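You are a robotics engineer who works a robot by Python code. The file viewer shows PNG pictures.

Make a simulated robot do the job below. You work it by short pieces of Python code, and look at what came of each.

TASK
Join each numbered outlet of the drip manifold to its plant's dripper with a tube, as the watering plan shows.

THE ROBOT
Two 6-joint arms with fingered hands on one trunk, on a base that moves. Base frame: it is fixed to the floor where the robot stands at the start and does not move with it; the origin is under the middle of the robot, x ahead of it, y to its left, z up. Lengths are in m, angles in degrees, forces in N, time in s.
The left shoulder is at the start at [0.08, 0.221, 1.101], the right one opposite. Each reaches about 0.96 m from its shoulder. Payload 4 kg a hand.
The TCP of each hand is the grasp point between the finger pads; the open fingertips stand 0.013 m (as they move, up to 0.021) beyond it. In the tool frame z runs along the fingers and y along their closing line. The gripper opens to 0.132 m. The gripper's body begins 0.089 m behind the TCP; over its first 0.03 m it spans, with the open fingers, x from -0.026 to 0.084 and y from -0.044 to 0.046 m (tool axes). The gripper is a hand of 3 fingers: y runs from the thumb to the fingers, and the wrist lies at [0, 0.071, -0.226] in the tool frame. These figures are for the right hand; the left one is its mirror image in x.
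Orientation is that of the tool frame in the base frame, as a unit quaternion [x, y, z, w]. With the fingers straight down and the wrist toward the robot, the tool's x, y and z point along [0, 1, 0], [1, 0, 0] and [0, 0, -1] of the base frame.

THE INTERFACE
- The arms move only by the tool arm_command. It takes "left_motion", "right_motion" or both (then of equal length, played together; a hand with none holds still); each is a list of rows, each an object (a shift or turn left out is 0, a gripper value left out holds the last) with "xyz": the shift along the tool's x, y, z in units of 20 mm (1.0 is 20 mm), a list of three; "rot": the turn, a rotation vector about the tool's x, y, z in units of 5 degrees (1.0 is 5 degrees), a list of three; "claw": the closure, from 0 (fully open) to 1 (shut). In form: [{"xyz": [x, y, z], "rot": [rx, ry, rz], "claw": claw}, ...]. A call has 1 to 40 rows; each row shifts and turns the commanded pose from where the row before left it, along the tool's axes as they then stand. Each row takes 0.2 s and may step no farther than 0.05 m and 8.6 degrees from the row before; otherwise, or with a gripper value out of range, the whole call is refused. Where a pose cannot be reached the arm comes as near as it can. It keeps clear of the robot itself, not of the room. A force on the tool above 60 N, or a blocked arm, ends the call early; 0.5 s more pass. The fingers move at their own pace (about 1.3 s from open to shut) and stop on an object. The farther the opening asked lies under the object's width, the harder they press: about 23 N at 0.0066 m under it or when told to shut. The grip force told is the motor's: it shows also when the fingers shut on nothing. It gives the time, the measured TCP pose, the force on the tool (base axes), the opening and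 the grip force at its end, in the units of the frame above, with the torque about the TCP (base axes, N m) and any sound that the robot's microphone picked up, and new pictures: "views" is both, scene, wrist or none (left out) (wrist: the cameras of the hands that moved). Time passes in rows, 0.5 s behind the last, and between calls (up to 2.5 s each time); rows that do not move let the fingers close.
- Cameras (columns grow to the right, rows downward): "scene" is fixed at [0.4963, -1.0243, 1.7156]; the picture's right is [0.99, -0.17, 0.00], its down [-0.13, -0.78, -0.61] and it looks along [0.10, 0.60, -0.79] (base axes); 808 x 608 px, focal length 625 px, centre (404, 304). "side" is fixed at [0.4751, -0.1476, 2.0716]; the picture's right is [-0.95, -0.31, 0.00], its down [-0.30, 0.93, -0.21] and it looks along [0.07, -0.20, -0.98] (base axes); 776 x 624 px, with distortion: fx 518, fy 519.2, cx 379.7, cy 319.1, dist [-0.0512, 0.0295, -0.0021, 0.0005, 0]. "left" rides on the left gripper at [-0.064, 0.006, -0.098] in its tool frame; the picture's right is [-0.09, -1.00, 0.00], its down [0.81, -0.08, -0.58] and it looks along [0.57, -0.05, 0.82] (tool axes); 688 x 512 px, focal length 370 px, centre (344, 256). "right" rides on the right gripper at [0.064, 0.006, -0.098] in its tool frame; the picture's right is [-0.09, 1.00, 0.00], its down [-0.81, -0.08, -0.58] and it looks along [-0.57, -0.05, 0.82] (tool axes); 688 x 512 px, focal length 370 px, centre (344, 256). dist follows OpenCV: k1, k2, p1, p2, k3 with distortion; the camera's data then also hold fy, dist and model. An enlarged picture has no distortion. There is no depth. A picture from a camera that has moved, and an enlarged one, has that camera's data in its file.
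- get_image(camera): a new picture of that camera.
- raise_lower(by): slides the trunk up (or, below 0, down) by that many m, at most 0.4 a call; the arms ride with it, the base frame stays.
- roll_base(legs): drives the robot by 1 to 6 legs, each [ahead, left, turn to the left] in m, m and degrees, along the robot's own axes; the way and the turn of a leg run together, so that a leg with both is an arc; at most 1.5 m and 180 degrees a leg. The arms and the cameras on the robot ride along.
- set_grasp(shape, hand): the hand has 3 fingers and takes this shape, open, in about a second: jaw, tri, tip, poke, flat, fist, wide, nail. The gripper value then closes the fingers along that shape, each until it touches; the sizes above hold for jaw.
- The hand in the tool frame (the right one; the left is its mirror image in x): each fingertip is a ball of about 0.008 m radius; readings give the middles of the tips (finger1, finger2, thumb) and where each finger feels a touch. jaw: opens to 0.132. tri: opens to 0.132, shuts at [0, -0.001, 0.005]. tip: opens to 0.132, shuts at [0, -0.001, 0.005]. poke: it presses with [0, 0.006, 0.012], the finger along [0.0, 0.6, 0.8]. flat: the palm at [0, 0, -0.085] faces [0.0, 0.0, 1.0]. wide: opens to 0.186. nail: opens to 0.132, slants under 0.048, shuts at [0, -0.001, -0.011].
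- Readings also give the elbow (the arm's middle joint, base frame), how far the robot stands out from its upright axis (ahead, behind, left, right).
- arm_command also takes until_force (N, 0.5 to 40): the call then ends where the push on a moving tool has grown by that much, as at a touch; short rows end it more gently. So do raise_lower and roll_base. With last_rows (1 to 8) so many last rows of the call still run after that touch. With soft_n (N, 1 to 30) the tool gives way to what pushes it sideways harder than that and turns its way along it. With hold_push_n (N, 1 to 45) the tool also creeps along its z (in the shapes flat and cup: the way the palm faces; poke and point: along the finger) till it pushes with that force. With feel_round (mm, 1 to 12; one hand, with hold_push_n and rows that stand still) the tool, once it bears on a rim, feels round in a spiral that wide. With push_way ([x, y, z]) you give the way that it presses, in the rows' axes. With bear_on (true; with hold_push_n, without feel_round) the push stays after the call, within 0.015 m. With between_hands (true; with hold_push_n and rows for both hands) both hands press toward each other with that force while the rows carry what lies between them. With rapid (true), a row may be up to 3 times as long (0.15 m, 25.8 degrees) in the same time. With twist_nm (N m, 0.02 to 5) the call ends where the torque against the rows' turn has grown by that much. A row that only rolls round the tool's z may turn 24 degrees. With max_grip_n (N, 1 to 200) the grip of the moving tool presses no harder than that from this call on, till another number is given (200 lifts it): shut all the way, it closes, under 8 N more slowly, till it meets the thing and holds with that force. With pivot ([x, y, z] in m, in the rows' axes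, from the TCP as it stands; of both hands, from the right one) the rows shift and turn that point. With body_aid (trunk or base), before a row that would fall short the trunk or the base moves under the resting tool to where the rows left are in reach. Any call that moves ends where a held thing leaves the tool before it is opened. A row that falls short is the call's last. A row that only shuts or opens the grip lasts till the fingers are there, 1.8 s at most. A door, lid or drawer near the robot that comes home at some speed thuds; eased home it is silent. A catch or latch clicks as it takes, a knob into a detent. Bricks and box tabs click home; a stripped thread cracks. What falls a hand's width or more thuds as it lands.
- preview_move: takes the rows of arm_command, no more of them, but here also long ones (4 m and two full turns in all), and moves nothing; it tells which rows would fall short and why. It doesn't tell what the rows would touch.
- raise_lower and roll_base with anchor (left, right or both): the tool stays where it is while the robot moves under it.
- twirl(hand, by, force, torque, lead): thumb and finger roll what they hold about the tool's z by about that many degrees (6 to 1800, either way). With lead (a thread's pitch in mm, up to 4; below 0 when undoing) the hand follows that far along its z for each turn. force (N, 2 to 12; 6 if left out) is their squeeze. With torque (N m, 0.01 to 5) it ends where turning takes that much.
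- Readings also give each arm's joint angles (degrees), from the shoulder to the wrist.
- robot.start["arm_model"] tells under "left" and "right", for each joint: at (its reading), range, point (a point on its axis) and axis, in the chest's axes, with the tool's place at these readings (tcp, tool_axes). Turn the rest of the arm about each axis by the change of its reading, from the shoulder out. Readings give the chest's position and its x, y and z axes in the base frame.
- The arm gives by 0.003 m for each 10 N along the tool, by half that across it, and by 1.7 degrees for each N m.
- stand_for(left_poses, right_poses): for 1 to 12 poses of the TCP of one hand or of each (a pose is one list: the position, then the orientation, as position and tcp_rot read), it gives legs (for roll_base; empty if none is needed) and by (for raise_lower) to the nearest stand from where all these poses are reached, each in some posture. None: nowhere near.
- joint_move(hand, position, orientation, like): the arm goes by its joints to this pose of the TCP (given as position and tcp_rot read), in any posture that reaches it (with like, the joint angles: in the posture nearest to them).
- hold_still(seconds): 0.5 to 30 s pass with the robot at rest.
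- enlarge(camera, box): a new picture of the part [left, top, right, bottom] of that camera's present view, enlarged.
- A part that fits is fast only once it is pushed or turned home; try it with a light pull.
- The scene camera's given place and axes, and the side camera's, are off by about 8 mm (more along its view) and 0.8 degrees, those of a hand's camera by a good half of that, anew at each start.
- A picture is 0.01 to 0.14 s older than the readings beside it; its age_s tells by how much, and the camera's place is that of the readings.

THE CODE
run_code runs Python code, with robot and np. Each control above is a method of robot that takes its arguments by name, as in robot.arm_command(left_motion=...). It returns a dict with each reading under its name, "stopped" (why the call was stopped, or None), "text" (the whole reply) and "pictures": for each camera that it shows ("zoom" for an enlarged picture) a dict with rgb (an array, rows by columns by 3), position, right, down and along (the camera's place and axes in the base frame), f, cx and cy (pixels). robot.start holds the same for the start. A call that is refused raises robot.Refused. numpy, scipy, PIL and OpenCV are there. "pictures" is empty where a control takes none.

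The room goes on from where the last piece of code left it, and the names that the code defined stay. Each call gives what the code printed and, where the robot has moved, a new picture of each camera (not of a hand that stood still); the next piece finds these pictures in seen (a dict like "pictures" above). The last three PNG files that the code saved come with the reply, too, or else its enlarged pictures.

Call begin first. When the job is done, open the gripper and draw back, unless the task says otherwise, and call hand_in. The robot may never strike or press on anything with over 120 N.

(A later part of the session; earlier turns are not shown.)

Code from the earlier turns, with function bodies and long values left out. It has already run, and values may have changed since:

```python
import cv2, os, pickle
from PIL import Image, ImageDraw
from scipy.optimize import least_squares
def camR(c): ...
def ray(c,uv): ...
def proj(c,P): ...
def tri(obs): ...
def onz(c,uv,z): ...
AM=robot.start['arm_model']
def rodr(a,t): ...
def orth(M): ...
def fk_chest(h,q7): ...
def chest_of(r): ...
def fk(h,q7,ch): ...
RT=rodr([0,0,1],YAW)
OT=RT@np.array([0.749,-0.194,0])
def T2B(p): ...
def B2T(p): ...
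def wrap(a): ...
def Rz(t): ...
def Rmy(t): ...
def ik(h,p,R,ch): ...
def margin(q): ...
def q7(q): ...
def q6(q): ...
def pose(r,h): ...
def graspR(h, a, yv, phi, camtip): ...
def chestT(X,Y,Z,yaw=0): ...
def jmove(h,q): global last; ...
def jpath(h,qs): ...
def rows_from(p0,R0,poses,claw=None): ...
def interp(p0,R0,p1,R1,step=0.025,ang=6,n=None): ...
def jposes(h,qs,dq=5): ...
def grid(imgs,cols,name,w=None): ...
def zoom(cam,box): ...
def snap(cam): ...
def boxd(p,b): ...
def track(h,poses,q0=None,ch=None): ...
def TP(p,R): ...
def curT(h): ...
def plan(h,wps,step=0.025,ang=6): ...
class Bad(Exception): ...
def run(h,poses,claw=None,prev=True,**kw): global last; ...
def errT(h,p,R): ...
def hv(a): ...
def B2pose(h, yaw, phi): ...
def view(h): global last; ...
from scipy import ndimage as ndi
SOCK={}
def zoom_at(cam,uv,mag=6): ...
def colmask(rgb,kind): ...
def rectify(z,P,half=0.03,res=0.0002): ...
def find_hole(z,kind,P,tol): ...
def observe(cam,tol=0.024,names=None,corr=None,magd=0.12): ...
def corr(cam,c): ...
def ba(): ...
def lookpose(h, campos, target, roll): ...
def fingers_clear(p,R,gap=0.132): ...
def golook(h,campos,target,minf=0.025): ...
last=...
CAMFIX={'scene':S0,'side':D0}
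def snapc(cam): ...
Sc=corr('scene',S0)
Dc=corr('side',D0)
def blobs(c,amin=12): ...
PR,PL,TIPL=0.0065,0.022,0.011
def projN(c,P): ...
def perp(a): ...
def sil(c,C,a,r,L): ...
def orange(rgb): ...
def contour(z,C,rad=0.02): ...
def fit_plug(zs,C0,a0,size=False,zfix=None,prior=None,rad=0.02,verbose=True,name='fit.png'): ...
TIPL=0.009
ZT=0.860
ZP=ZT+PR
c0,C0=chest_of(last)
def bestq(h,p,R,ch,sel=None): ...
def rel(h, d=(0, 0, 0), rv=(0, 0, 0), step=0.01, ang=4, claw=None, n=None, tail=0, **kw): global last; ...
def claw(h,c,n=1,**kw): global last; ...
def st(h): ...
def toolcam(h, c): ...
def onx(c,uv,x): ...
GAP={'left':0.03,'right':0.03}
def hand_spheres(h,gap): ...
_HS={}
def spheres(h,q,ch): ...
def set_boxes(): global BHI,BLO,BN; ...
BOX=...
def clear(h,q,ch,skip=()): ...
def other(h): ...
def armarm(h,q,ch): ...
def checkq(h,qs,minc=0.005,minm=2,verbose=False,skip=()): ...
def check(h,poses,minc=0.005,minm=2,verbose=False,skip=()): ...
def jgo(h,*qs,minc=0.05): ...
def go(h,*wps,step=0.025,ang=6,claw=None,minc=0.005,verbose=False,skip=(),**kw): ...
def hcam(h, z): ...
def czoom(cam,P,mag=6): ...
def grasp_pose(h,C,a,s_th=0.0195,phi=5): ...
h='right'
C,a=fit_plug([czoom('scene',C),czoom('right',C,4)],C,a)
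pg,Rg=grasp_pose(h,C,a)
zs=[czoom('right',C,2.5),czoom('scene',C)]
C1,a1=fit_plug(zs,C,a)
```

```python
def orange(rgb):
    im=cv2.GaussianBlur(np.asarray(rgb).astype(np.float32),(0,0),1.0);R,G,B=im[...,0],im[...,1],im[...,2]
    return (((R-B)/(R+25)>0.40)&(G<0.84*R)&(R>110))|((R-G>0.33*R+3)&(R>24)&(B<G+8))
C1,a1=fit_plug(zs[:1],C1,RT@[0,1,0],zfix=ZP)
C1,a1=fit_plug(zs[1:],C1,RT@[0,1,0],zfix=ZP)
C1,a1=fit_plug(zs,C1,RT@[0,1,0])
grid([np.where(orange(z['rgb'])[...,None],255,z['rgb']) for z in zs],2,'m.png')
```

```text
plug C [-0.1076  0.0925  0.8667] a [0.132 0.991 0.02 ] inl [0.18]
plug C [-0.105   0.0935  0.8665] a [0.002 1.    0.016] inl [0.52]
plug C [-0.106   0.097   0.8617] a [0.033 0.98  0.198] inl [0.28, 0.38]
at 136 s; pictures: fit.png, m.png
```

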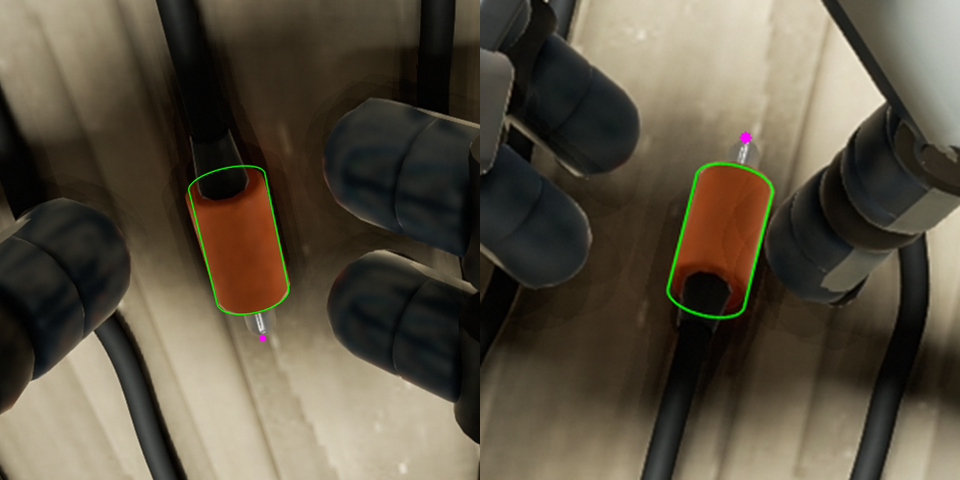

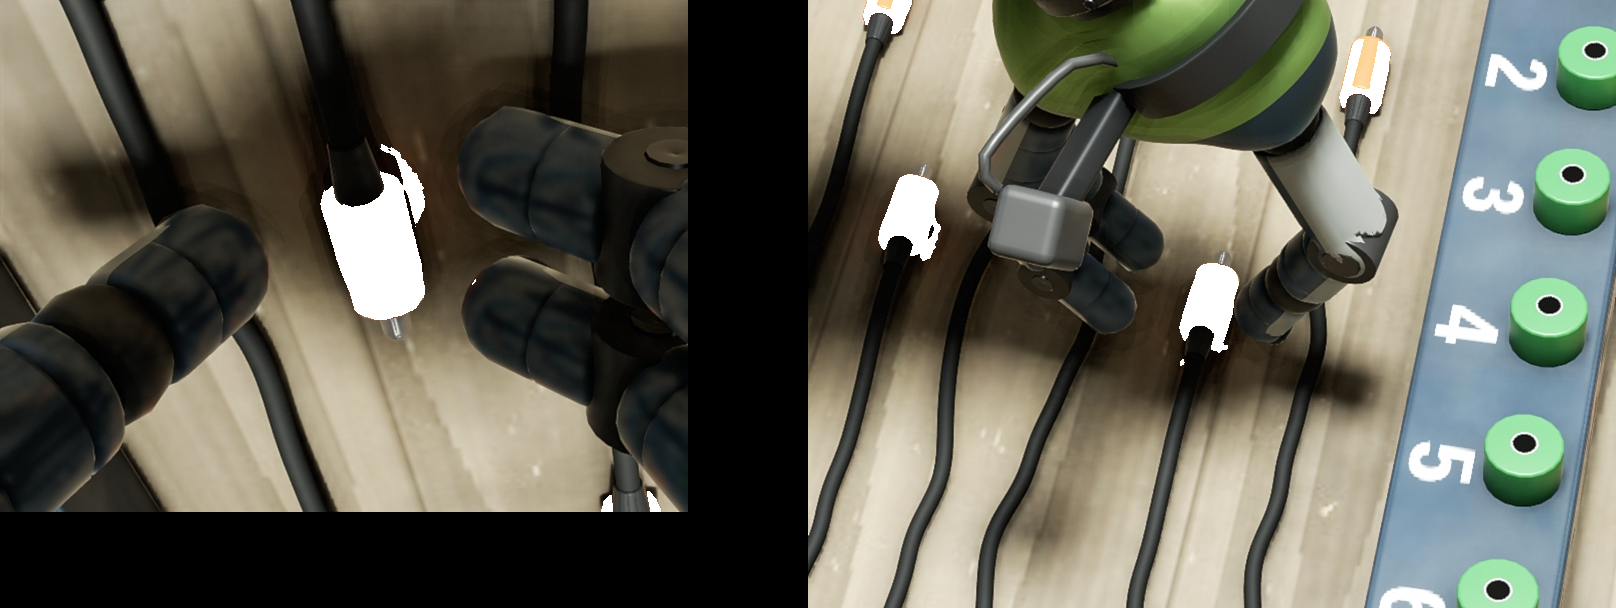

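```python
def orange(rgb):
    im=cv2.GaussianBlur(np.asarray(rgb).astype(np.float32),(0,0),1.0);R,G,B=im[...,0],im[...,1],im[...,2]
    return ((R-B)/(R+25)>0.40)&(G<0.85*R)&(G>0.22*R)&(R>65)
def model_pts(z,C,a):
    v=z['position']-C;w=v-a*(v@a);dw=np.linalg.norm(w);w/=dw;u=np.cross(a,w)
    t0=np.arccos(min(PR/dw,0.99));P=[];Tn=[];kind=[]
    for sg in (1,-1):
        rad=np.cos(t0)*w+sg*np.sin(t0)*u
        for s in np.linspace(-0.42,0.42,18): P.append(C+a*PL*s+PR*rad);Tn.append(a);kind.append(0)
    for e in (1,-1):
        E=C+e*a*PL/2;facing=(z['position']-E)@(e*a)>0
        for t in np.linspace(-0.85,0.85,14)*t0:
            P.append(E+(PR-0.0002)*(np.cos(t)*w+np.sin(t)*u)-e*a*0.0002);Tn.append(-np.sin(t)*w+np.cos(t)*u);kind.append(1 if facing else 0)
        if facing:
            for t in np.r_[np.linspace(t0+0.1,np.pi-0.6,6),-np.linspace(t0+0.1,np.pi-0.6,6)]:
                P.append(E+(PR-0.0002)*(np.cos(t)*w+np.sin(t)*u)-e*a*0.0002);Tn.append(-np.sin(t)*w+np.cos(t)*u);kind.append(2)
    return np.array(P),np.array(Tn),np.array(kind)
def draw_fit(zs,C,a,name='fit.png',extra=None,half=0.035,sz=480):
    ims=[]
    for z in zs:
        im=np.ascontiguousarray(np.asarray(z['rgb'],np.uint8)).copy()
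        if im.mean()<110: im=(255*(im/255.)**0.65).astype(np.uint8)
        uv=proj(z,C);pxm=z['f']/np.linalg.norm(C-z['position']);w=int(half*pxm);l,t=int(uv[0])-w,int(uv[1])-w
        I=Image.fromarray(im).crop((l,t,l+2*w,t+2*w)).resize((sz,sz),Image.LANCZOS);d=ImageDraw.Draw(I);k=sz/(2*w)
        for p in (projN(z,model_pts(z,C,a)[0])-[l,t])*k: d.ellipse([p[0]-1,p[1]-1,p[0]+1,p[1]+1],fill=(0,255,0))
        for P,col in [(C+a*(PL/2+TIPL),(255,0,255))]+(extra or []):
            p=(proj(z,P)-[l,t])*k;d.ellipse([p[0]-2.5,p[1]-2.5,p[0]+2.5,p[1]+2.5],fill=col)
        ims.append(np.array(I))
    if name: grid(ims,min(len(ims),4),name)
    return ims
def refine(zs,C,a,zfix=None,prior=None,wins=(0.002,0.0012,0.0007,0.0005),verbose=True,name='fit.png'):
    Os=[]
    for z in zs:
        im=np.asarray(z['rgb']).astype(np.float32);Os.append(cv2.GaussianBlur(im[...,0]-0.3*im[...,1]-0.7*im[...,2],(0,0),0.8))
    for win in wins:
        meas=[]
        for z,O in zip(zs,Os):
            P,Tn,kind=model_pts(z,C,a);uv=projN(z,P);t=projN(z,P+1e-4*Tn)-uv;t/=np.linalg.norm(t,axis=1)[:,None];n=np.c_[t[:,1],-t[:,0]]
            cen=np.array([proj(z,C) if k!=2 else proj(z,C+a*((p-C)@a)) for p,k in zip(P,kind)]);n*=np.sign(((uv-cen)*n).sum(1))[:,None]
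            pxm=z['f']/np.linalg.norm(C-z['position']);K=max(4,int(win*pxm*2));s=np.arange(-K-2,K+3)*0.5
            g=uv[:,None]+s[None,:,None]*n[:,None]-0.5
            pr=sum(ndi.map_coordinates(O,[g[...,1]+o*t[:,1:],g[...,0]+o*t[:,:1]],order=1,mode='nearest') for o in (-1,0,1))/3
            gr=(pr[:,:-2]-pr[:,2:]);i=gr[:,1:-1].argmax(1)+1;r_=np.arange(len(i));g0,gm,gp=gr[r_,i],gr[r_,i-1],gr[r_,i+1]
            ok=(g0>=gm)&(g0>=gp)&(g0>2.0)&(pr[r_,np.maximum(i-3,0)]>22)
            off=s[i+1]+0.5*0.5*(gm-gp)/np.minimum(gm-2*g0+gp,-1e-6)
            w=np.where(ok,np.clip(g0/8,0,1),0)*np.where(kind==0,1,0.5)
            meas.append((uv+np.where(ok,off,0)[:,None]*n,n,w,pxm,kind))
        u,v=perp(a);C0,a0=C,a
        def unp(x):
            aa=a0+x[3]*u+x[4]*v;return C0+x[:3],aa/np.linalg.norm(aa)
        def ds(x):
            Cc,aa=unp(x);out=[]
            for z,(m,n,w,pxm,kind) in zip(zs,meas):
                P=model_pts(z,Cc,aa)[0]
                if len(P)!=len(m): P=model_pts(z,C0,a0)[0]+(Cc-C0)
                out.append(((projN(z,P)-m)*n).sum(1)/pxm*1000)
            return out
        sc=max(0.12,win*1000/4)
        def res(x):
            Cc,aa=unp(x);e=[np.sign(d)*np.sqrt(np.log1p((d/sc)**2))*sc*m[2]/0.3 for d,m in zip(ds(x),meas)]
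            e+=[x[:3]/0.01,x[3:]/0.5]
            if zfix is not None: e.append([(Cc[2]-zfix)/0.00005,aa[2]/0.005])
            if prior is not None: e.append(prior(Cc,aa))
            return np.concatenate(e)
        x=least_squares(res,np.zeros(5),x_scale=[.001]*3+[.05]*2).x;C,a=unp(x)
    inl=[int(((np.abs(d)<0.25)&(m[2]>0.2)).sum()) for d,m in zip(ds(x),meas)]
    if name: draw_fit(zs,C,a,name)
    if verbose: print('refined C',np.round(B2T(C),4),'a',np.round(RT.T@a,3),'inl',inl)
    refine.inl=inl
    return C,a
for zz,zf in ((zs[:1],ZP),(zs[1:],ZP),(zs[:1],None),(zs,None)):
    C1,a1=fit_plug(zz,T2B([-0.106,0.093,ZP]),RT@[0,1,0],zfix=ZP,name=None);C1,a1=refine(zz,C1,a1,zfix=zf)
```

```text
plug C [-0.1066  0.0935  0.8665] a [ 0.022  1.    -0.002] inl [0.75]
refined C [-0.1066  0.0938  0.8665] a [0.021 1.    0.   ] inl [60]
plug C [-0.1051  0.0938  0.8665] a [ 0.02   1.    -0.003] inl [0.65]
refined C [-0.105   0.094   0.8665] a [0.018 1.    0.   ] inl [62]
plug C [-0.1066  0.0935  0.8665] a [ 0.022  1.    -0.002] inl [0.75]
refined C [-0.1066  0.0938  0.8663] a [0.013 0.998 0.054] inl [70]
plug C [-0.1055  0.0944  0.8658] a [ 0.024  1.    -0.003] inl [0.08, 0.55]
refined C [-0.1058  0.0973  0.8625] a [0.019 1.    0.012] inl [31, 62]
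at 136 s; pictures: fit.png
```

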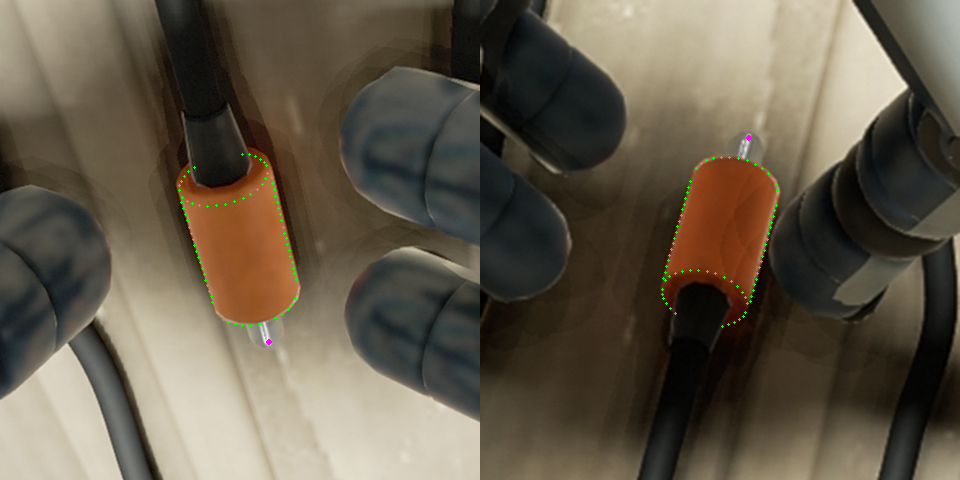

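```python
def see_lying(h,C,a,mag=2.5,name='fit.png'):
    z=czoom(h,C,mag);C1,a1=fit_plug([z],C,a,zfix=ZP,name=None,verbose=False,rad=0.014);return refine([z],C1,a1,zfix=ZP,name=name)
def intool(h,C,a):
    p,R=pose(last,h);return R.T@(C-p),R.T@a
C,a=see_lying(h,T2B([-0.106,0.094,ZP]),RT@[0,1,0])
pg,Rg=grasp_pose(h,C,a)
go(h,(pg+[0,0,0.012],Rg),step=0.008,ang=3,minc=0.002);print(errT(h,pg+[0,0,0.012],Rg))
C,a=see_lying(h,C,a);pg,Rg=grasp_pose(h,C,a)
go(h,(pg+[0,0,0.005],Rg),step=0.005,ang=3,minc=0.002);print(errT(h,pg+[0,0,0.005],Rg));st(h)
rel(h,[0,0,-0.008],step=0.001,until_force=3);st(h)
C,a=see_lying(h,C,a);print(intool(h,C,a))
print(last['text'])
```

```text
refined C [-0.1066  0.0937  0.8665] a [0.021 1.    0.   ] inl [60]
(array([ 2. , -0.8, -0.8]), array([-0.23,  0.07, -0.34]))
refined C [-0.1052  0.0924  0.8665] a [0.012 1.    0.   ] inl [58]
(array([0.8, 1.6, 0.1]), array([ 0.14, -0.24,  0.12]))
right p [-0.1051  0.0851  0.8791] F [ 0.3 -0.4  0.4] gap 0.0268 grip 0.1 tips [[12.3, 21.4, 4.8], [-12.7, 21.4, 5.4], [-0.7, -22.4, 3.5]] {}
stopped: stopped in row 8 (right hand): the force on the tool changed by as much as was asked; the commanded pose now lies on the row's line, as far along as the tool got
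right p [-0.1044  0.0843  0.8755] F [-0.5  0.   0.6] gap 0.0268 grip 0.0 tips [[12.3, 21.4, 4.8], [-12.7, 21.4, 5.4], [-0.7, -22.4, 3.5]] {'right_touch': [[0.0157, 0.0203, 0.0148], None, None]}
refined C [-0.1043  0.0933  0.8665] a [ 0.022  1.    -0.   ] inl [60]
(array([-0.0082,  0.    ,  0.0098]), array([-0.9959, -0.0126,  0.0898]))
time: 139.3
left_position: [0.6584, 0.2252, 1.1775]
left_tcp_rot: [0.799, -0.394, -0.191, -0.411]
left_force: [0.4, 0.0, -0.6]
left_wrist_torque: [-0.03, 0.0, -0.04]
left_finger_gap: 0.0267
left_finger_force: 0.0
left_shape: jaw
left_fingertips: [[-0.0118, 0.0211, 0.0052], [0.0118, 0.0207, 0.0056], [0.0, -0.0224, 0.0037]]
left_joint angles: [30.1, 9.9, 0.0, 120.2, 125.0, 65.0, -0.1]
left_elbow: [0.3145, -0.0326, 1.0842]
right_position: [0.5704, -0.3196, 0.8755]
right_tcp_rot: [-0.572, 0.819, 0.024, 0.038]
right_force: [-0.5, 0.2, 0.6]
right_wrist_torque: [0.02, 0.01, -0.02]
right_finger_gap: 0.0268
right_finger_force: 0.0
right_shape: jaw
right_fingertips: [[0.0123, 0.0214, 0.0048], [-0.0127, 0.0214, 0.0054], [-0.0007, -0.0224, 0.0035]]
right_touch: [[0.0157, 0.0203, 0.0148], -, -]
right_joint angles: [-39.1, 11.9, 0.0, 86.4, -22.9, -64.5, -135.5]
right_elbow: [0.1689, -0.4264, 1.0882]
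right joints allow a turn about the tool's z of: [90.0, -20.0]
trunk travel left (down, up): [-0.701, 0.139]
robot x, y, heading: [0.0601, -0.2271, -20.4]
stands out: [0.574, 0.29, 0.662, 0.32]
chest position: [0.0639, -0.227, 1.4472]
chest axes: [[0.9378, -0.3472, -0.0021], [0.3472, 0.9378, -0.0012], [0.0024, 0.0004, 1.0]]
stopped in row 8 (right hand): the force on the tool changed by as much as was asked; the commanded pose now lies on the row's line, as far along as the tool got
at 139 s; pictures: scene, right, side, fit.png
```

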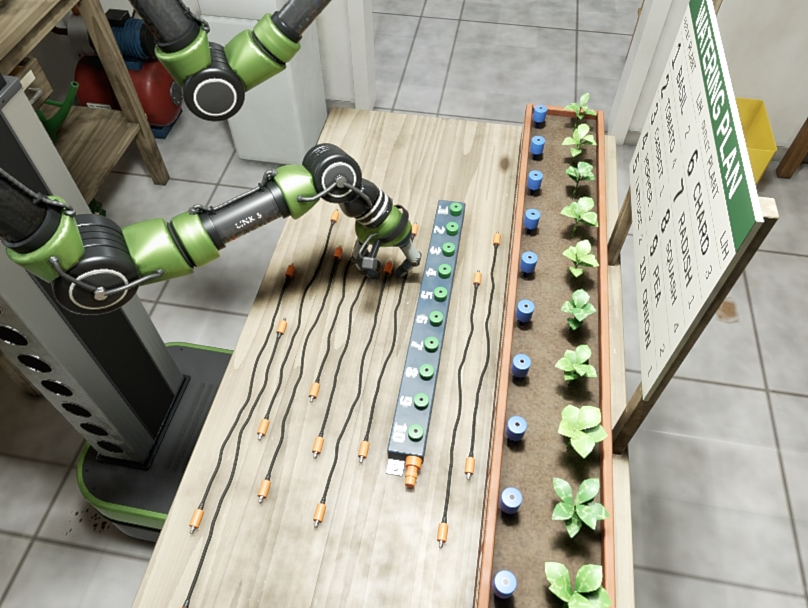

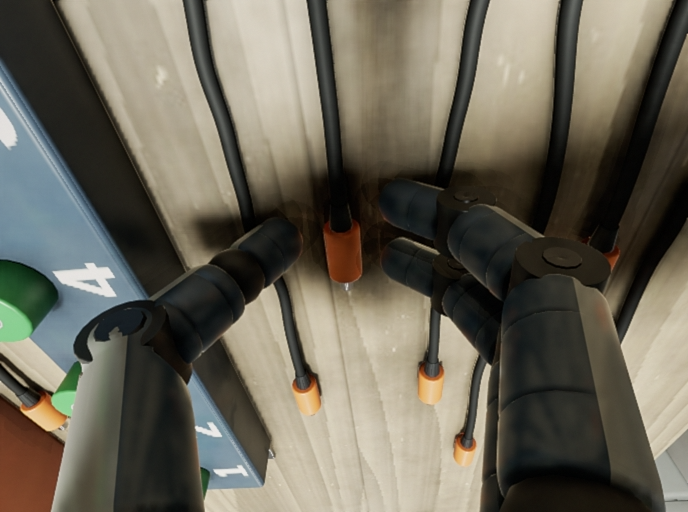

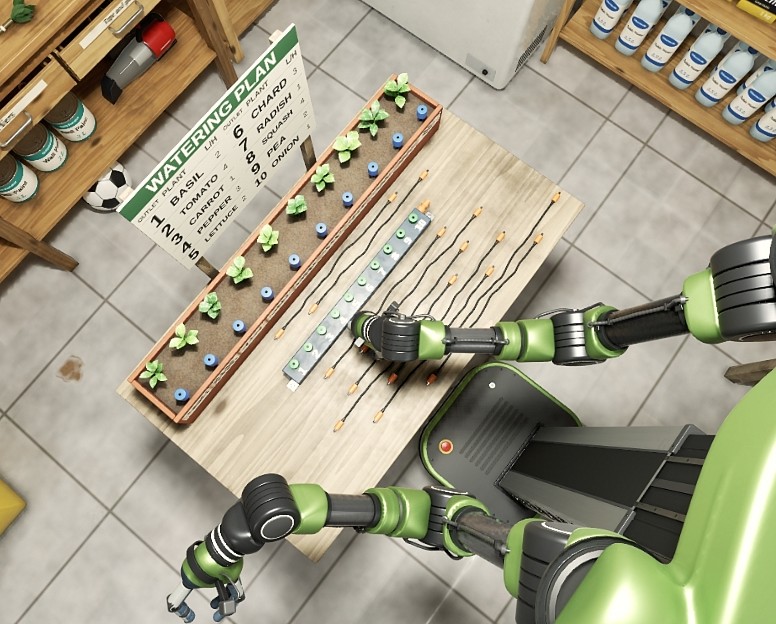

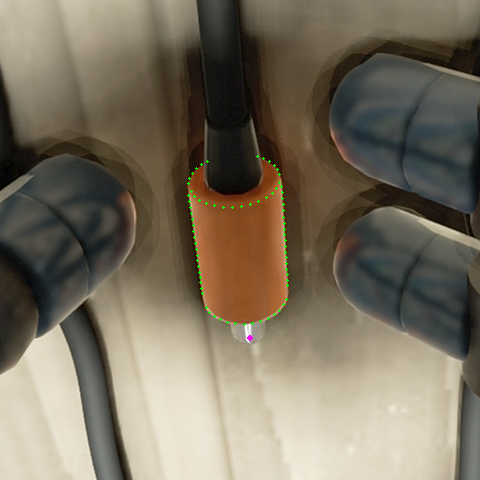

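```python
def see_held(h,Ct=None,at=None,mag=2.5,name='fit.png',verbose=True):
    s=1 if h=='right' else -1;p,R=pose(last,h)
    Ct=np.array([-0.0085*s,0,0.007]) if Ct is None else Ct;at=np.array([-1.*s,0,0.08]) if at is None else at
    C,a=p+R@Ct,R@at/np.linalg.norm(at)
    z=czoom(h,C,mag)
    def prior(Cc,aa):
        c,b=R.T@(Cc-p),R.T@aa;return np.array([(c[2]-Ct[2])/0.004,(b[2]-at[2])/0.2])
    C1,a1=fit_plug([z],C,a,prior=prior,name=None,verbose=False,rad=0.014);C1,a1=refine([z],C1,a1,name=name,verbose=False)
    Ct,at=intool(h,C1,a1)
    if verbose: print('in hand C',np.round(Ct*1000,1),'a',np.round(at,3),'inl',refine.inl)
    return Ct,at
claw(h,1.0,n=3,max_grip_n=6);st(h)
Ct,at=see_held(h)
```

```text
right p [-0.1046  0.0842  0.8758] F [-0.2  0.8 -0.4] gap 0.0048 grip 4.7 tips [[11.9, 10.9, 4.8], [-12.6, 11.5, 6.3], [-0.2, -11.9, 4.3]] {'right_touch': [[0.0104, 0.0039, 0.008], [-0.0106, 0.0056, 0.0074], [-0.0001, -0.0052, 0.0072]]}
in hand C [-19.2  -0.9  24.4] a [-0.965 -0.143 -0.219] inl [29]
at 141 s; pictures: scene, right, side, fit.png
```

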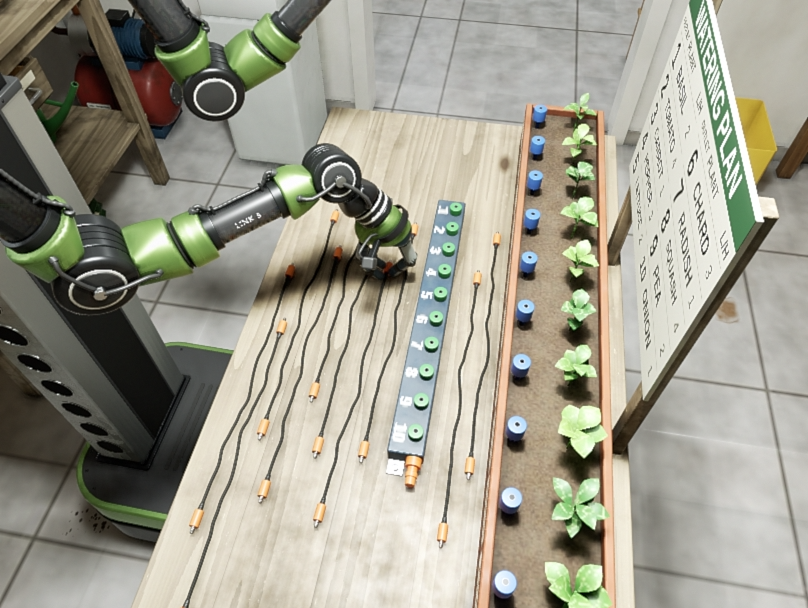

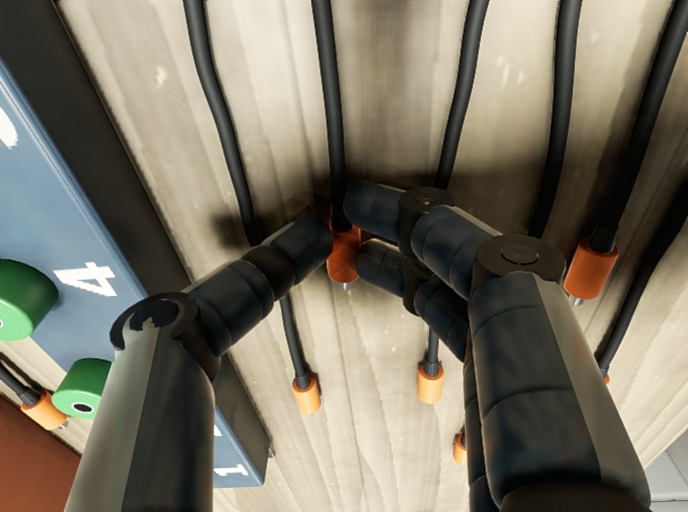

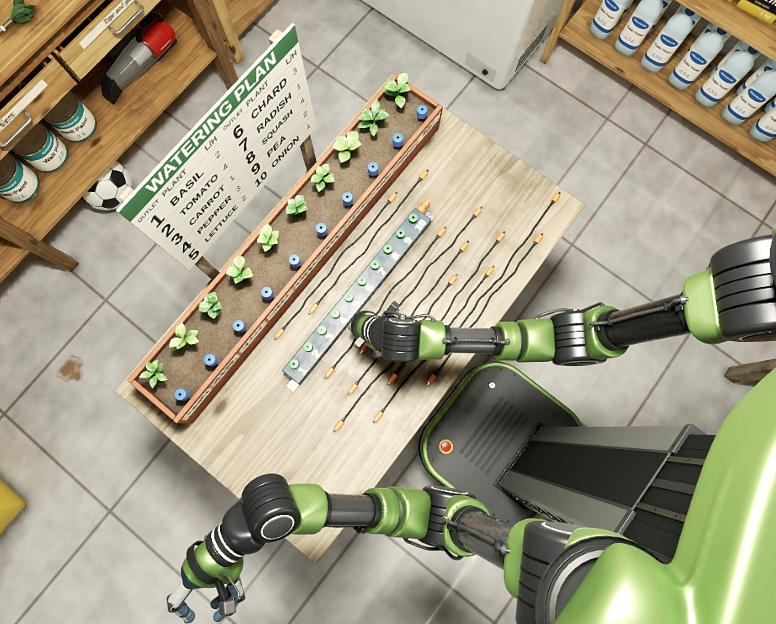

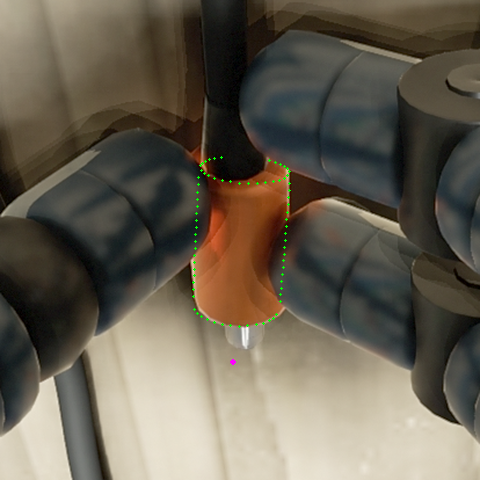

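```python
rel(h,[0,0,0.04],step=0.005);st(h)
z1=czoom(h,pose(last,h)[0],2.5);z2=czoom('scene',pose(last,h)[0],5)
grid([z1['rgb'],z2['rgb']],2,'b.png')
```

```text
right p [-0.1045  0.0858  0.915 ] F [ 0.3  0.1 -1.4] gap 0.0048 grip 4.8 tips [[11.9, 10.9, 4.8], [-12.6, 11.5, 6.3], [-0.2, -11.9, 4.3]] {'right_touch': [[0.0107, 0.0043, 0.0076], [-0.0106, 0.0048, 0.0082], [0.0003, -0.0057, 0.0068]]}
at 143 s; pictures: scene, right, side, b.png
```

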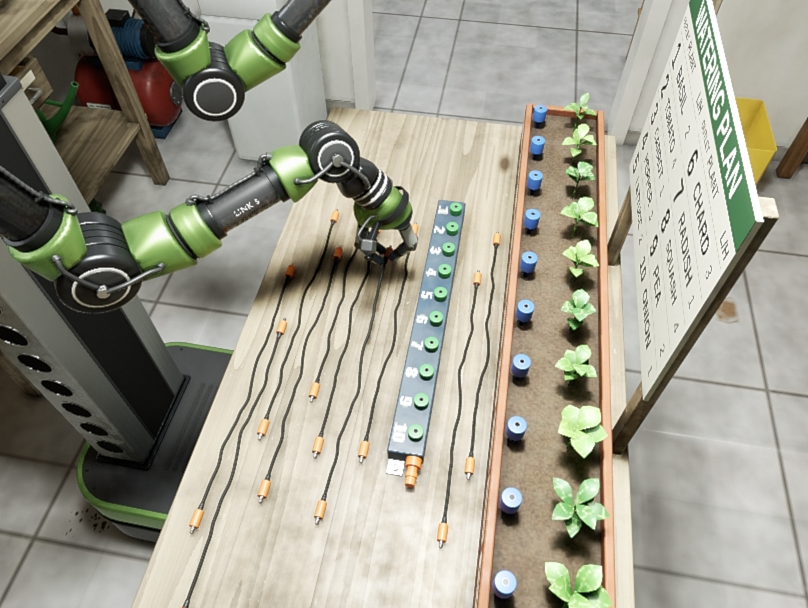

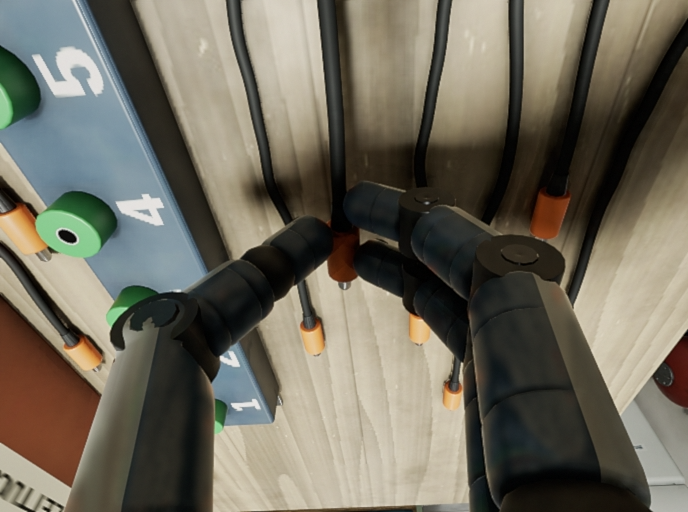

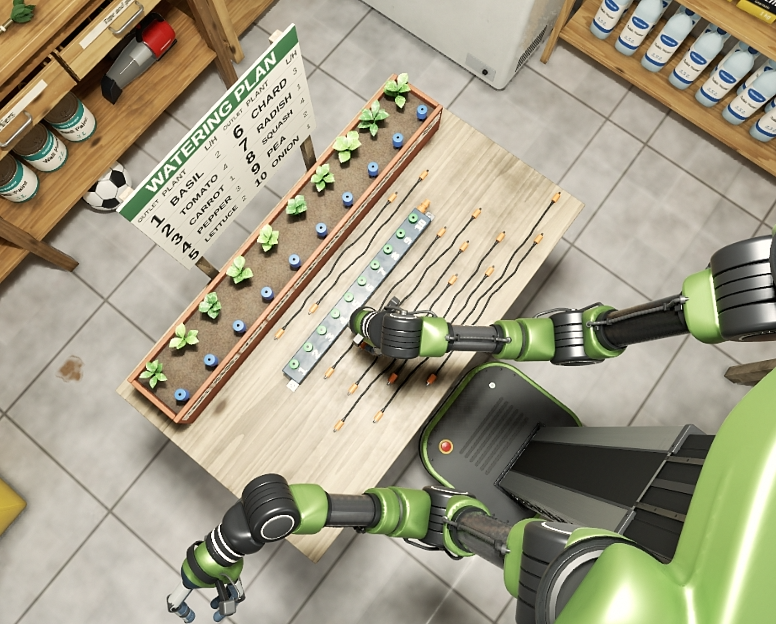

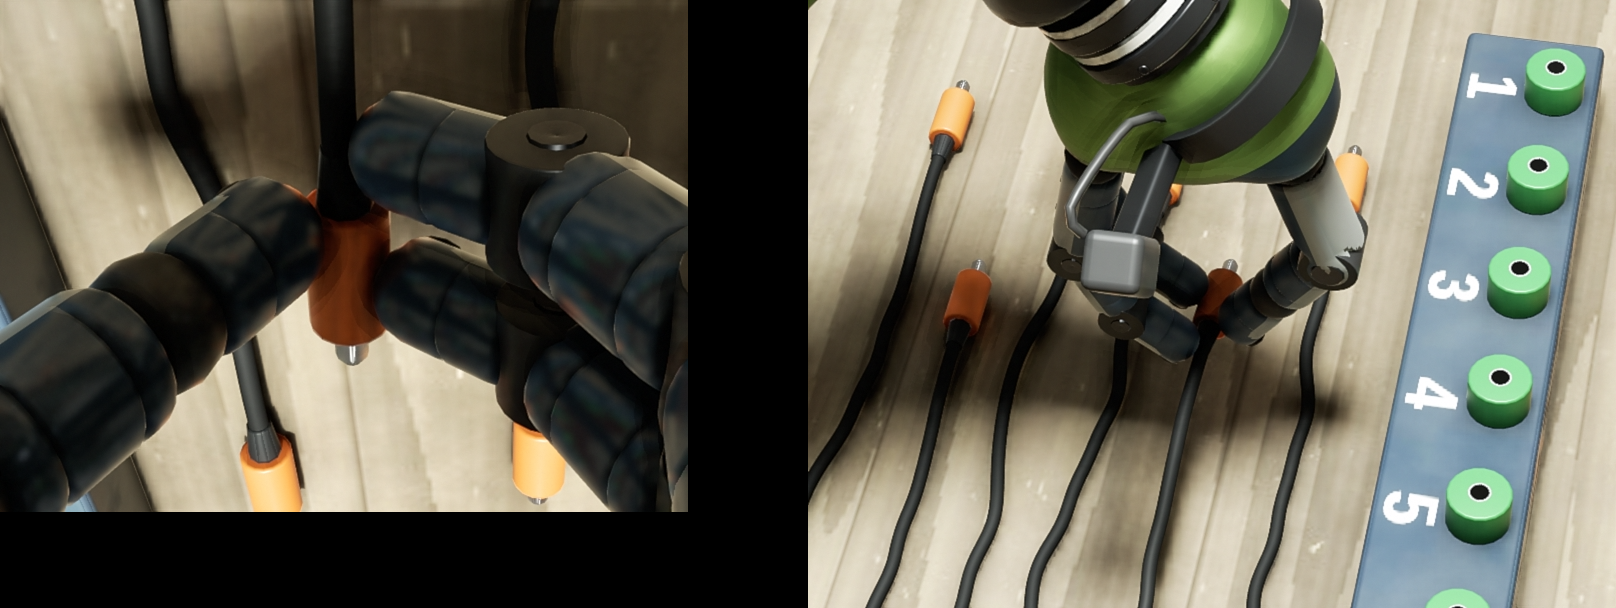

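```python
def ikB(h,pT,R,ch=None,sign=-1):
    s=ik(h,*TP(pT,R),ch or chest_of(last))
    s=[q for q in s if q[4]*sign>0]
    return s[0] if s else None
def wposes(h,q0,q1,pts,n=None,ch=None):
    # wrist joints linear from q0 to q1 while the TCP follows the polyline pts (base frame)
    ch=ch or chest_of(last);pts=np.array(pts);L=np.r_[0,np.cumsum(np.linalg.norm(np.diff(pts,axis=0),axis=1))]
    n=n or int(max(np.abs(q1-q0)[3:].sum()/6,L[-1]/0.02,1))+1
    q=q0.copy();qs=[];out=[]
    for s in np.arange(1,n+1)/n:
        tgt=np.array([np.interp(s*L[-1],L,pts[:,k]) for k in range(3)]);q[3:]=(q0+(q1-q0)*s)[3:]
        r=least_squares(lambda x:fk(h,q7(np.r_[x,q[3:]]),ch)[0]-tgt,q[:3]);q[:3]=r.x
        if r.cost>1e-7: raise Bad('wposes reach')
        qs.append(q.copy());out.append(fk(h,q7(q),ch)[:2])
    return out,np.array(qs)
def insR(h,yaw,at):
    # tool orientation (table frame) that points the in-hand axis 'at' straight down, fingers toward yaw
    at=at/np.linalg.norm(at);z=np.array([0,0,1.])-at*at[2];z/=np.linalg.norm(z)
    A=np.array([at,z,np.cross(at,z)]).T;d=np.array([0,0,-1.]);hh=hv(yaw)
    return np.array([d,hh,np.cross(d,hh)]).T@A.T
at=np.array([-0.996,0,0.09]);R1=insR(h,20,at);p1=np.array([-0.11,0.0,0.98])
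q0=q6(last['right_joint angles']);q1=ikB(h,p1,R1);print(q0,q1)
p0,R0=curT(h)
ps,qs=wposes(h,q0,q1,[T2B(p0),T2B([-0.11,0.06,0.97]),T2B(p1)])
for (p,R),q in list(zip(ps,qs))[::4]: print(np.round(B2T(p),3),np.round(RT.T@R@at,2),np.round(RT.T@R[:,2],2),np.round(q),clear(h,q,chest_of(last)))
ps2=plan(h,[(p1,R1)]);qs2=track(h,ps2);print('slerp')
for (p,R),q in list(zip(ps2,qs2))[::2]: print(np.round(B2T(p),3),np.round(RT.T@R@at,2),np.round(RT.T@R[:,2],2),np.round(q),clear(h,q,chest_of(last)))
```

```text
[ -39.1   12.6   92.1  -21.9  -70.3 -138.1] [-18.3328 -18.2398 101.2134  92.0124 -42.5825  -2.976 ]
[-0.105  0.085  0.917] [0.06 1.   0.07] [-0.    0.16 -0.99] [ -38.   12.   93.  -19.  -70. -135.] (0.0363, 't0', 'manif')
[-0.106  0.08   0.927] [0.27 0.9  0.34] [-0.01  0.44 -0.9 ] [ -32.    8.   98.  -10.  -67. -124.] (0.0415, 't0', 'manif')
[-0.107  0.076  0.936] [0.48 0.71 0.52] [ 0.02  0.67 -0.75] [ -26.    4.  101.   -0.  -65. -112.] (0.0462, 't1', 'manif')
[-0.108  0.072  0.945] [0.67 0.44 0.6 ] [ 0.08  0.83 -0.56] [ -21.    1.  101.   10.  -63. -101.] (0.0458, 't2', 'manif')
[-0.108  0.067  0.955] [0.82 0.15 0.55] [ 0.18  0.92 -0.35] [-18.  -2. 101.  19. -60. -89.] (0.0478, 't2', 'manif')
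[-0.109  0.063  0.964] [ 0.9  -0.13  0.41] [ 0.3   0.94 -0.16] [-16.  -5. 100.  29. -58. -78.] (0.0535, 't2', 'table')
[-0.11   0.056  0.971] [ 0.92 -0.35  0.17] [0.44 0.9  0.  ] [-15.  -8.  99.  39. -56. -66.] (0.0488, 't2', 'table')
[-0.11   0.046  0.972] [ 0.86 -0.5  -0.12] [0.59 0.8  0.1 ] [-15. -11.  98.  48. -53. -55.] (0.0464, 't2', 'table')
[-0.11   0.036  0.974] [ 0.73 -0.54 -0.42] [0.71 0.69 0.14] [-15. -13.  98.  58. -51. -43.] (0.0502, 'ring', 'table')
[-0.11   0.026  0.976] [ 0.55 -0.48 -0.68] [0.82 0.56 0.12] [-16. -15.  98.  68. -48. -32.] (0.054, 'ring', 'table')
[-0.11   0.015  0.977] [ 0.34 -0.34 -0.88] [0.89 0.45 0.06] [-17. -16.  99.  77. -46. -20.] (0.0614, 'wrist', 'table')
[-0.11   0.005  0.979] [ 0.11 -0.12 -0.99] [ 0.93  0.37 -0.03] [-18. -18. 100.  87. -44.  -9.] (0.063, 'wrist', 'table')
slerp
[-0.105  0.082  0.918] [-0.05  1.   -0.05] [ 0.06  0.05 -1.  ] [ -40.   11.   93.  -25.  -68. -141.] (0.0366, 't0', 'manif')
[-0.105  0.075  0.923] [-0.17  0.97 -0.15] [ 0.19 -0.03 -0.98] [ -42.    8.   96.  -29.  -62. -147.] (0.0417, 't0', 'manif')
[-0.106  0.067  0.929] [-0.26  0.93 -0.26] [ 0.32 -0.08 -0.94] [ -44.    5.   99.  -33.  -56. -153.] (0.048, 't0', 'manif')
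[-0.106  0.06   0.935] [-0.34  0.86 -0.38] [ 0.45 -0.11 -0.89] [ -45.    1.  101.  -37.  -49. -159.] (0.0515, 'f0', 'table')
[-0.107  0.052  0.94 ] [-0.38  0.78 -0.5 ] [ 0.57 -0.13 -0.81] [ -46.   -3.  103.  -40.  -41. -165.] (0.055, 'f0', 'table')
[-0.107  0.045  0.946] [-0.41  0.67 -0.62] [ 0.68 -0.12 -0.72] [ -46.   -7.  104.  -42.  -33. -171.] (0.0593, 'f0', 'table')
[-0.108  0.037  0.952] [-0.4   0.56 -0.72] [ 0.78 -0.08 -0.62] [ -45.  -10.  105.  -43.  -23. -180.] (0.0643, 'f0', 'table')
[-0.108  0.03   0.957] [-0.37  0.44 -0.82] [ 0.86 -0.03 -0.51] [ -42.  -14.  105.  -35.  -12. -196.] (0.0701, 'f0', 'table')
[-0.109  0.022  0.963] [-0.31  0.32 -0.89] [ 0.92  0.04 -0.4 ] [ -38.  -16.  105.   34.   -5. -274.] (0.0765, 'f0', 'table')
[-0.109  0.015  0.969] [-0.22  0.21 -0.95] [ 0.95  0.13 -0.29] [ -32.  -18.  104.   89.  -15. -339.] (0.0785, 'f0', 'manif')
[-0.11   0.007  0.974] [-0.12  0.1  -0.99] [ 0.96  0.23 -0.18] [ -26.  -19.  103.   94.  -29. -354.] (0.0725, 'wrist', 'table')
[-0.11  0.    0.98] [-0.  0. -1.] [ 0.94  0.34 -0.09] [ -18.  -18.  101.   92.  -43. -363.] (0.0655, 'wrist', 'table')
at 143 s; pictures: none, as the robot has not moved
```

```python
claw(h,1.0,n=4,max_grip_n=15);st(h)
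z0=czoom(h,pose(last,h)[0],2.5)
q0=q6(last['right_joint angles']);p0,R0=curT(h)
q0=track(h,[pose(last,h)])[0]
ps,qs=wposes(h,q0,q1,[T2B(p0),T2B([-0.11,0.06,0.97]),T2B(p1)]);checkq(h,qs,verbose=True)
run(h,ps);st(h);print(errT(h,p1,R1),last['right_joint angles'])
z1=czoom(h,pose(last,h)[0],2.5);z2=czoom('scene',pose(last,h)[0],3)
grid([z0['rgb'],z1['rgb'],z2['rgb']],3,'b.png',w=640)
```

```text
right p [-0.1045  0.0859  0.915 ] F [ 0.1 -0.7 -0.4] gap 0.0048 grip 4.9 tips [[11.9, 10.9, 4.8], [-12.6, 11.5, 6.3], [-0.2, -11.9, 4.3]] {'right_touch': [[0.011, 0.0044, 0.0079], [-0.0107, 0.0051, 0.0074], [0.0001, -0.0054, 0.0074]]}
right margin 37 clear (0.0364, 't0', 'manif') arms (0.195, 'wrist', 'fore1') dq 3 end [-18. -18. 101.  92. -43.  -3.]
STOPPED stopped in row 23 (right hand): the held thing left the tool; the commanded pose is now the measured one
right p [-0.1085  0.0619  0.9639] F [ 0.1 -0.2  1.3] gap 0.0 grip 13.3 tips [[11.5, 5.1, 5.2], [-12.2, 4.3, 4.8], [0.4, -6.9, 4.1]] {'heard': 'thud'}
(array([  1.5,  61.9, -16.1]), array([-84.91, -84.17,  46.76])) [-15.6, -5.7, 0.0, 100.7, 28.9, -58.0, -77.8]
at 149 s; pictures: scene, right, side, b.png
```

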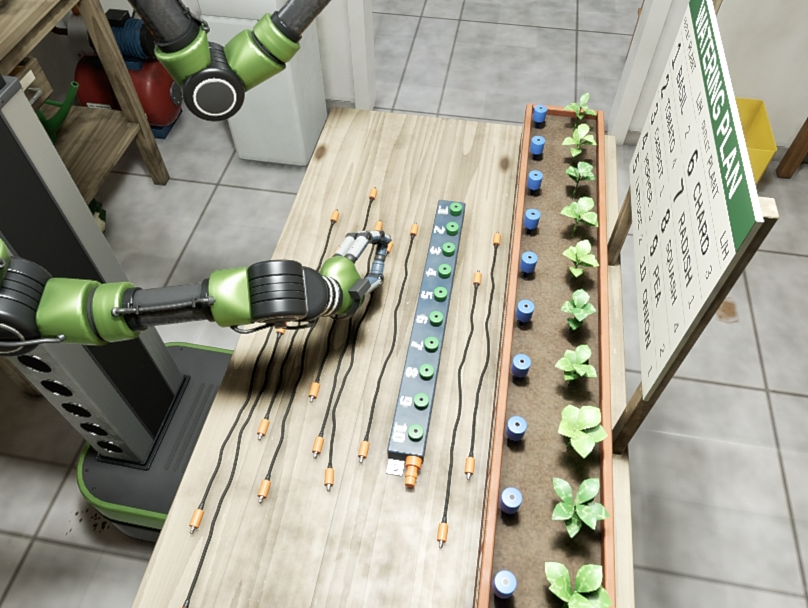

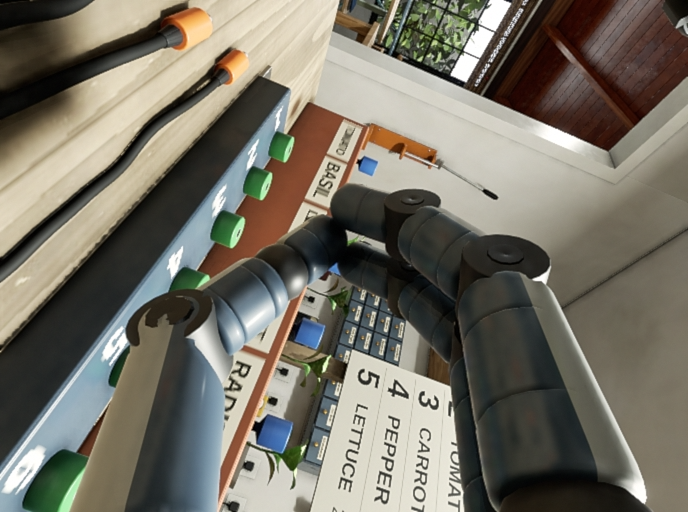

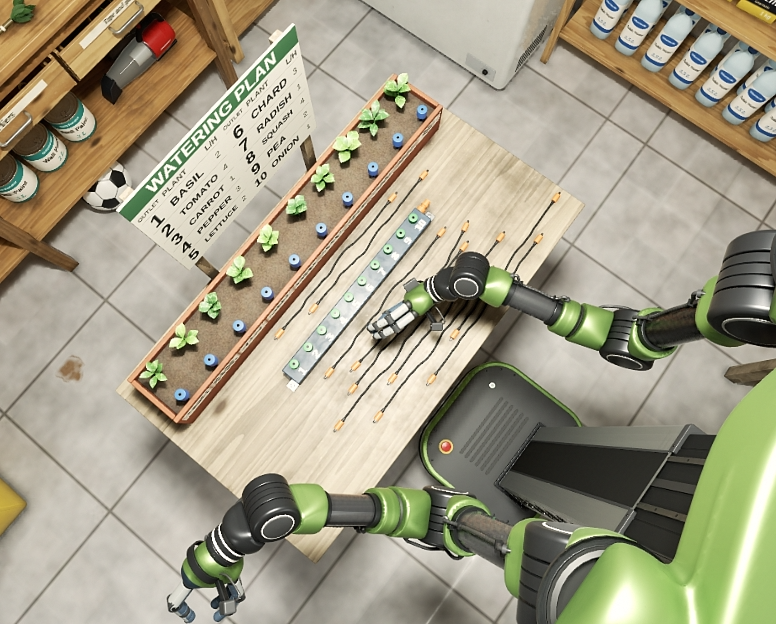

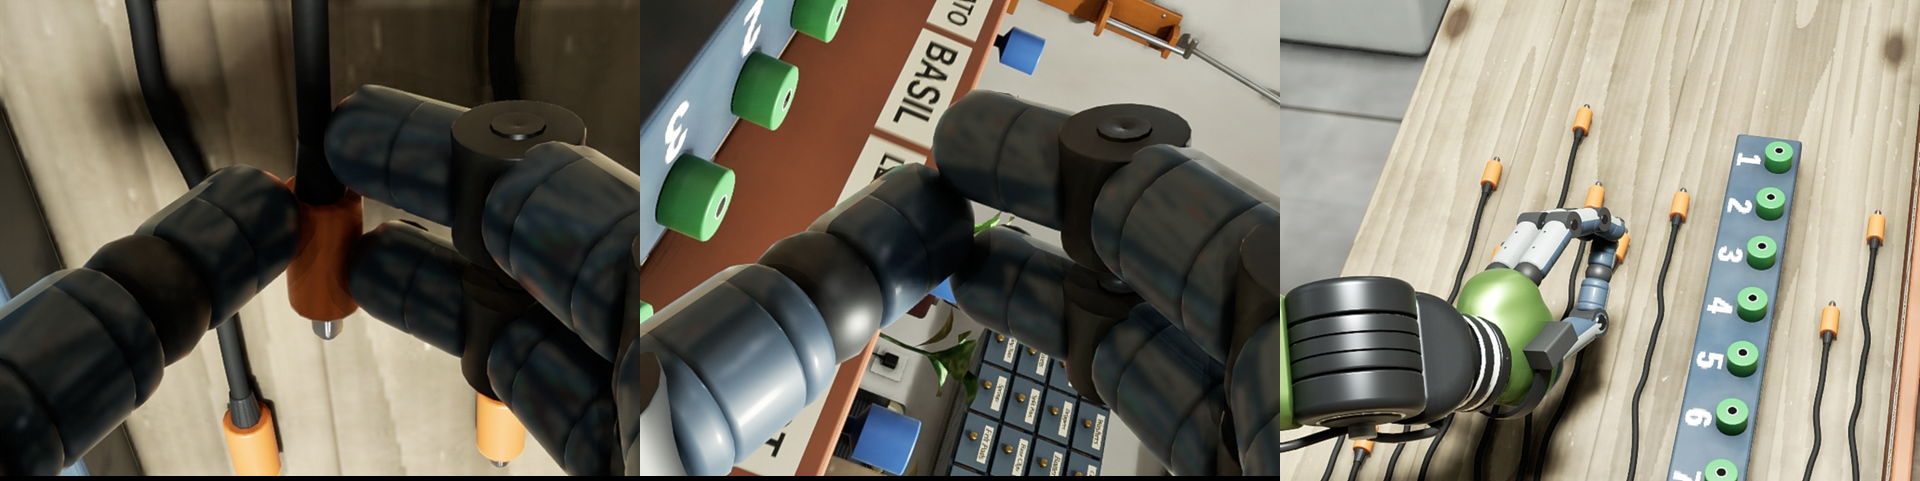

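```python
def wgo(h,pts,R1,minc=0.005,verbose=False,sign=-1,q1=None,n=None,skip=(),**kw):
    q0=track(h,[pose(last,h)])[0]
    if q1 is None: q1=ikB(h,pts[-1],R1,sign=sign)
    if q1 is None: raise Bad('no ik')
    ps,qs=wposes(h,q0,q1,[pose(last,h)[0]]+[T2B(p) for p in pts],n=n);checkq(h,qs,minc=minc,verbose=verbose,skip=skip)
    return run(h,ps,**kw)
last=robot.set_grasp(shape='nail',hand='right');GAP['right']=0.132
claw(h,0.82,max_grip_n=200);GAP['right']=0.028;st(h)
wgo(h,[[-0.11,0.06,1.0],[-0.11,0.11,0.98]],graspR(h,[0,1,0],[0,0,-1],0,0),verbose=True)
P=pose(last,h)[0]
grid([czoom(h,P,2.5)['rgb'],czoom('scene',P,6)['rgb']],2,'b.png')
```

```text
right p [-0.1088  0.0616  0.9641] F [-0.7  0.4  0.2] gap 0.024 grip 0.1 tips [[12.1, 19.8, -11.0], [-11.7, 21.2, -11.1], [-0.1, -21.3, -12.1]] {}
right margin 31 clear (0.0574, 't2', 'manif') arms (0.154, 'wrist', 'fore1') dq 3 end [ -44.   19.   94.  -26.  -82. -141.]
at 158 s; pictures: scene, right, side, b.png
```

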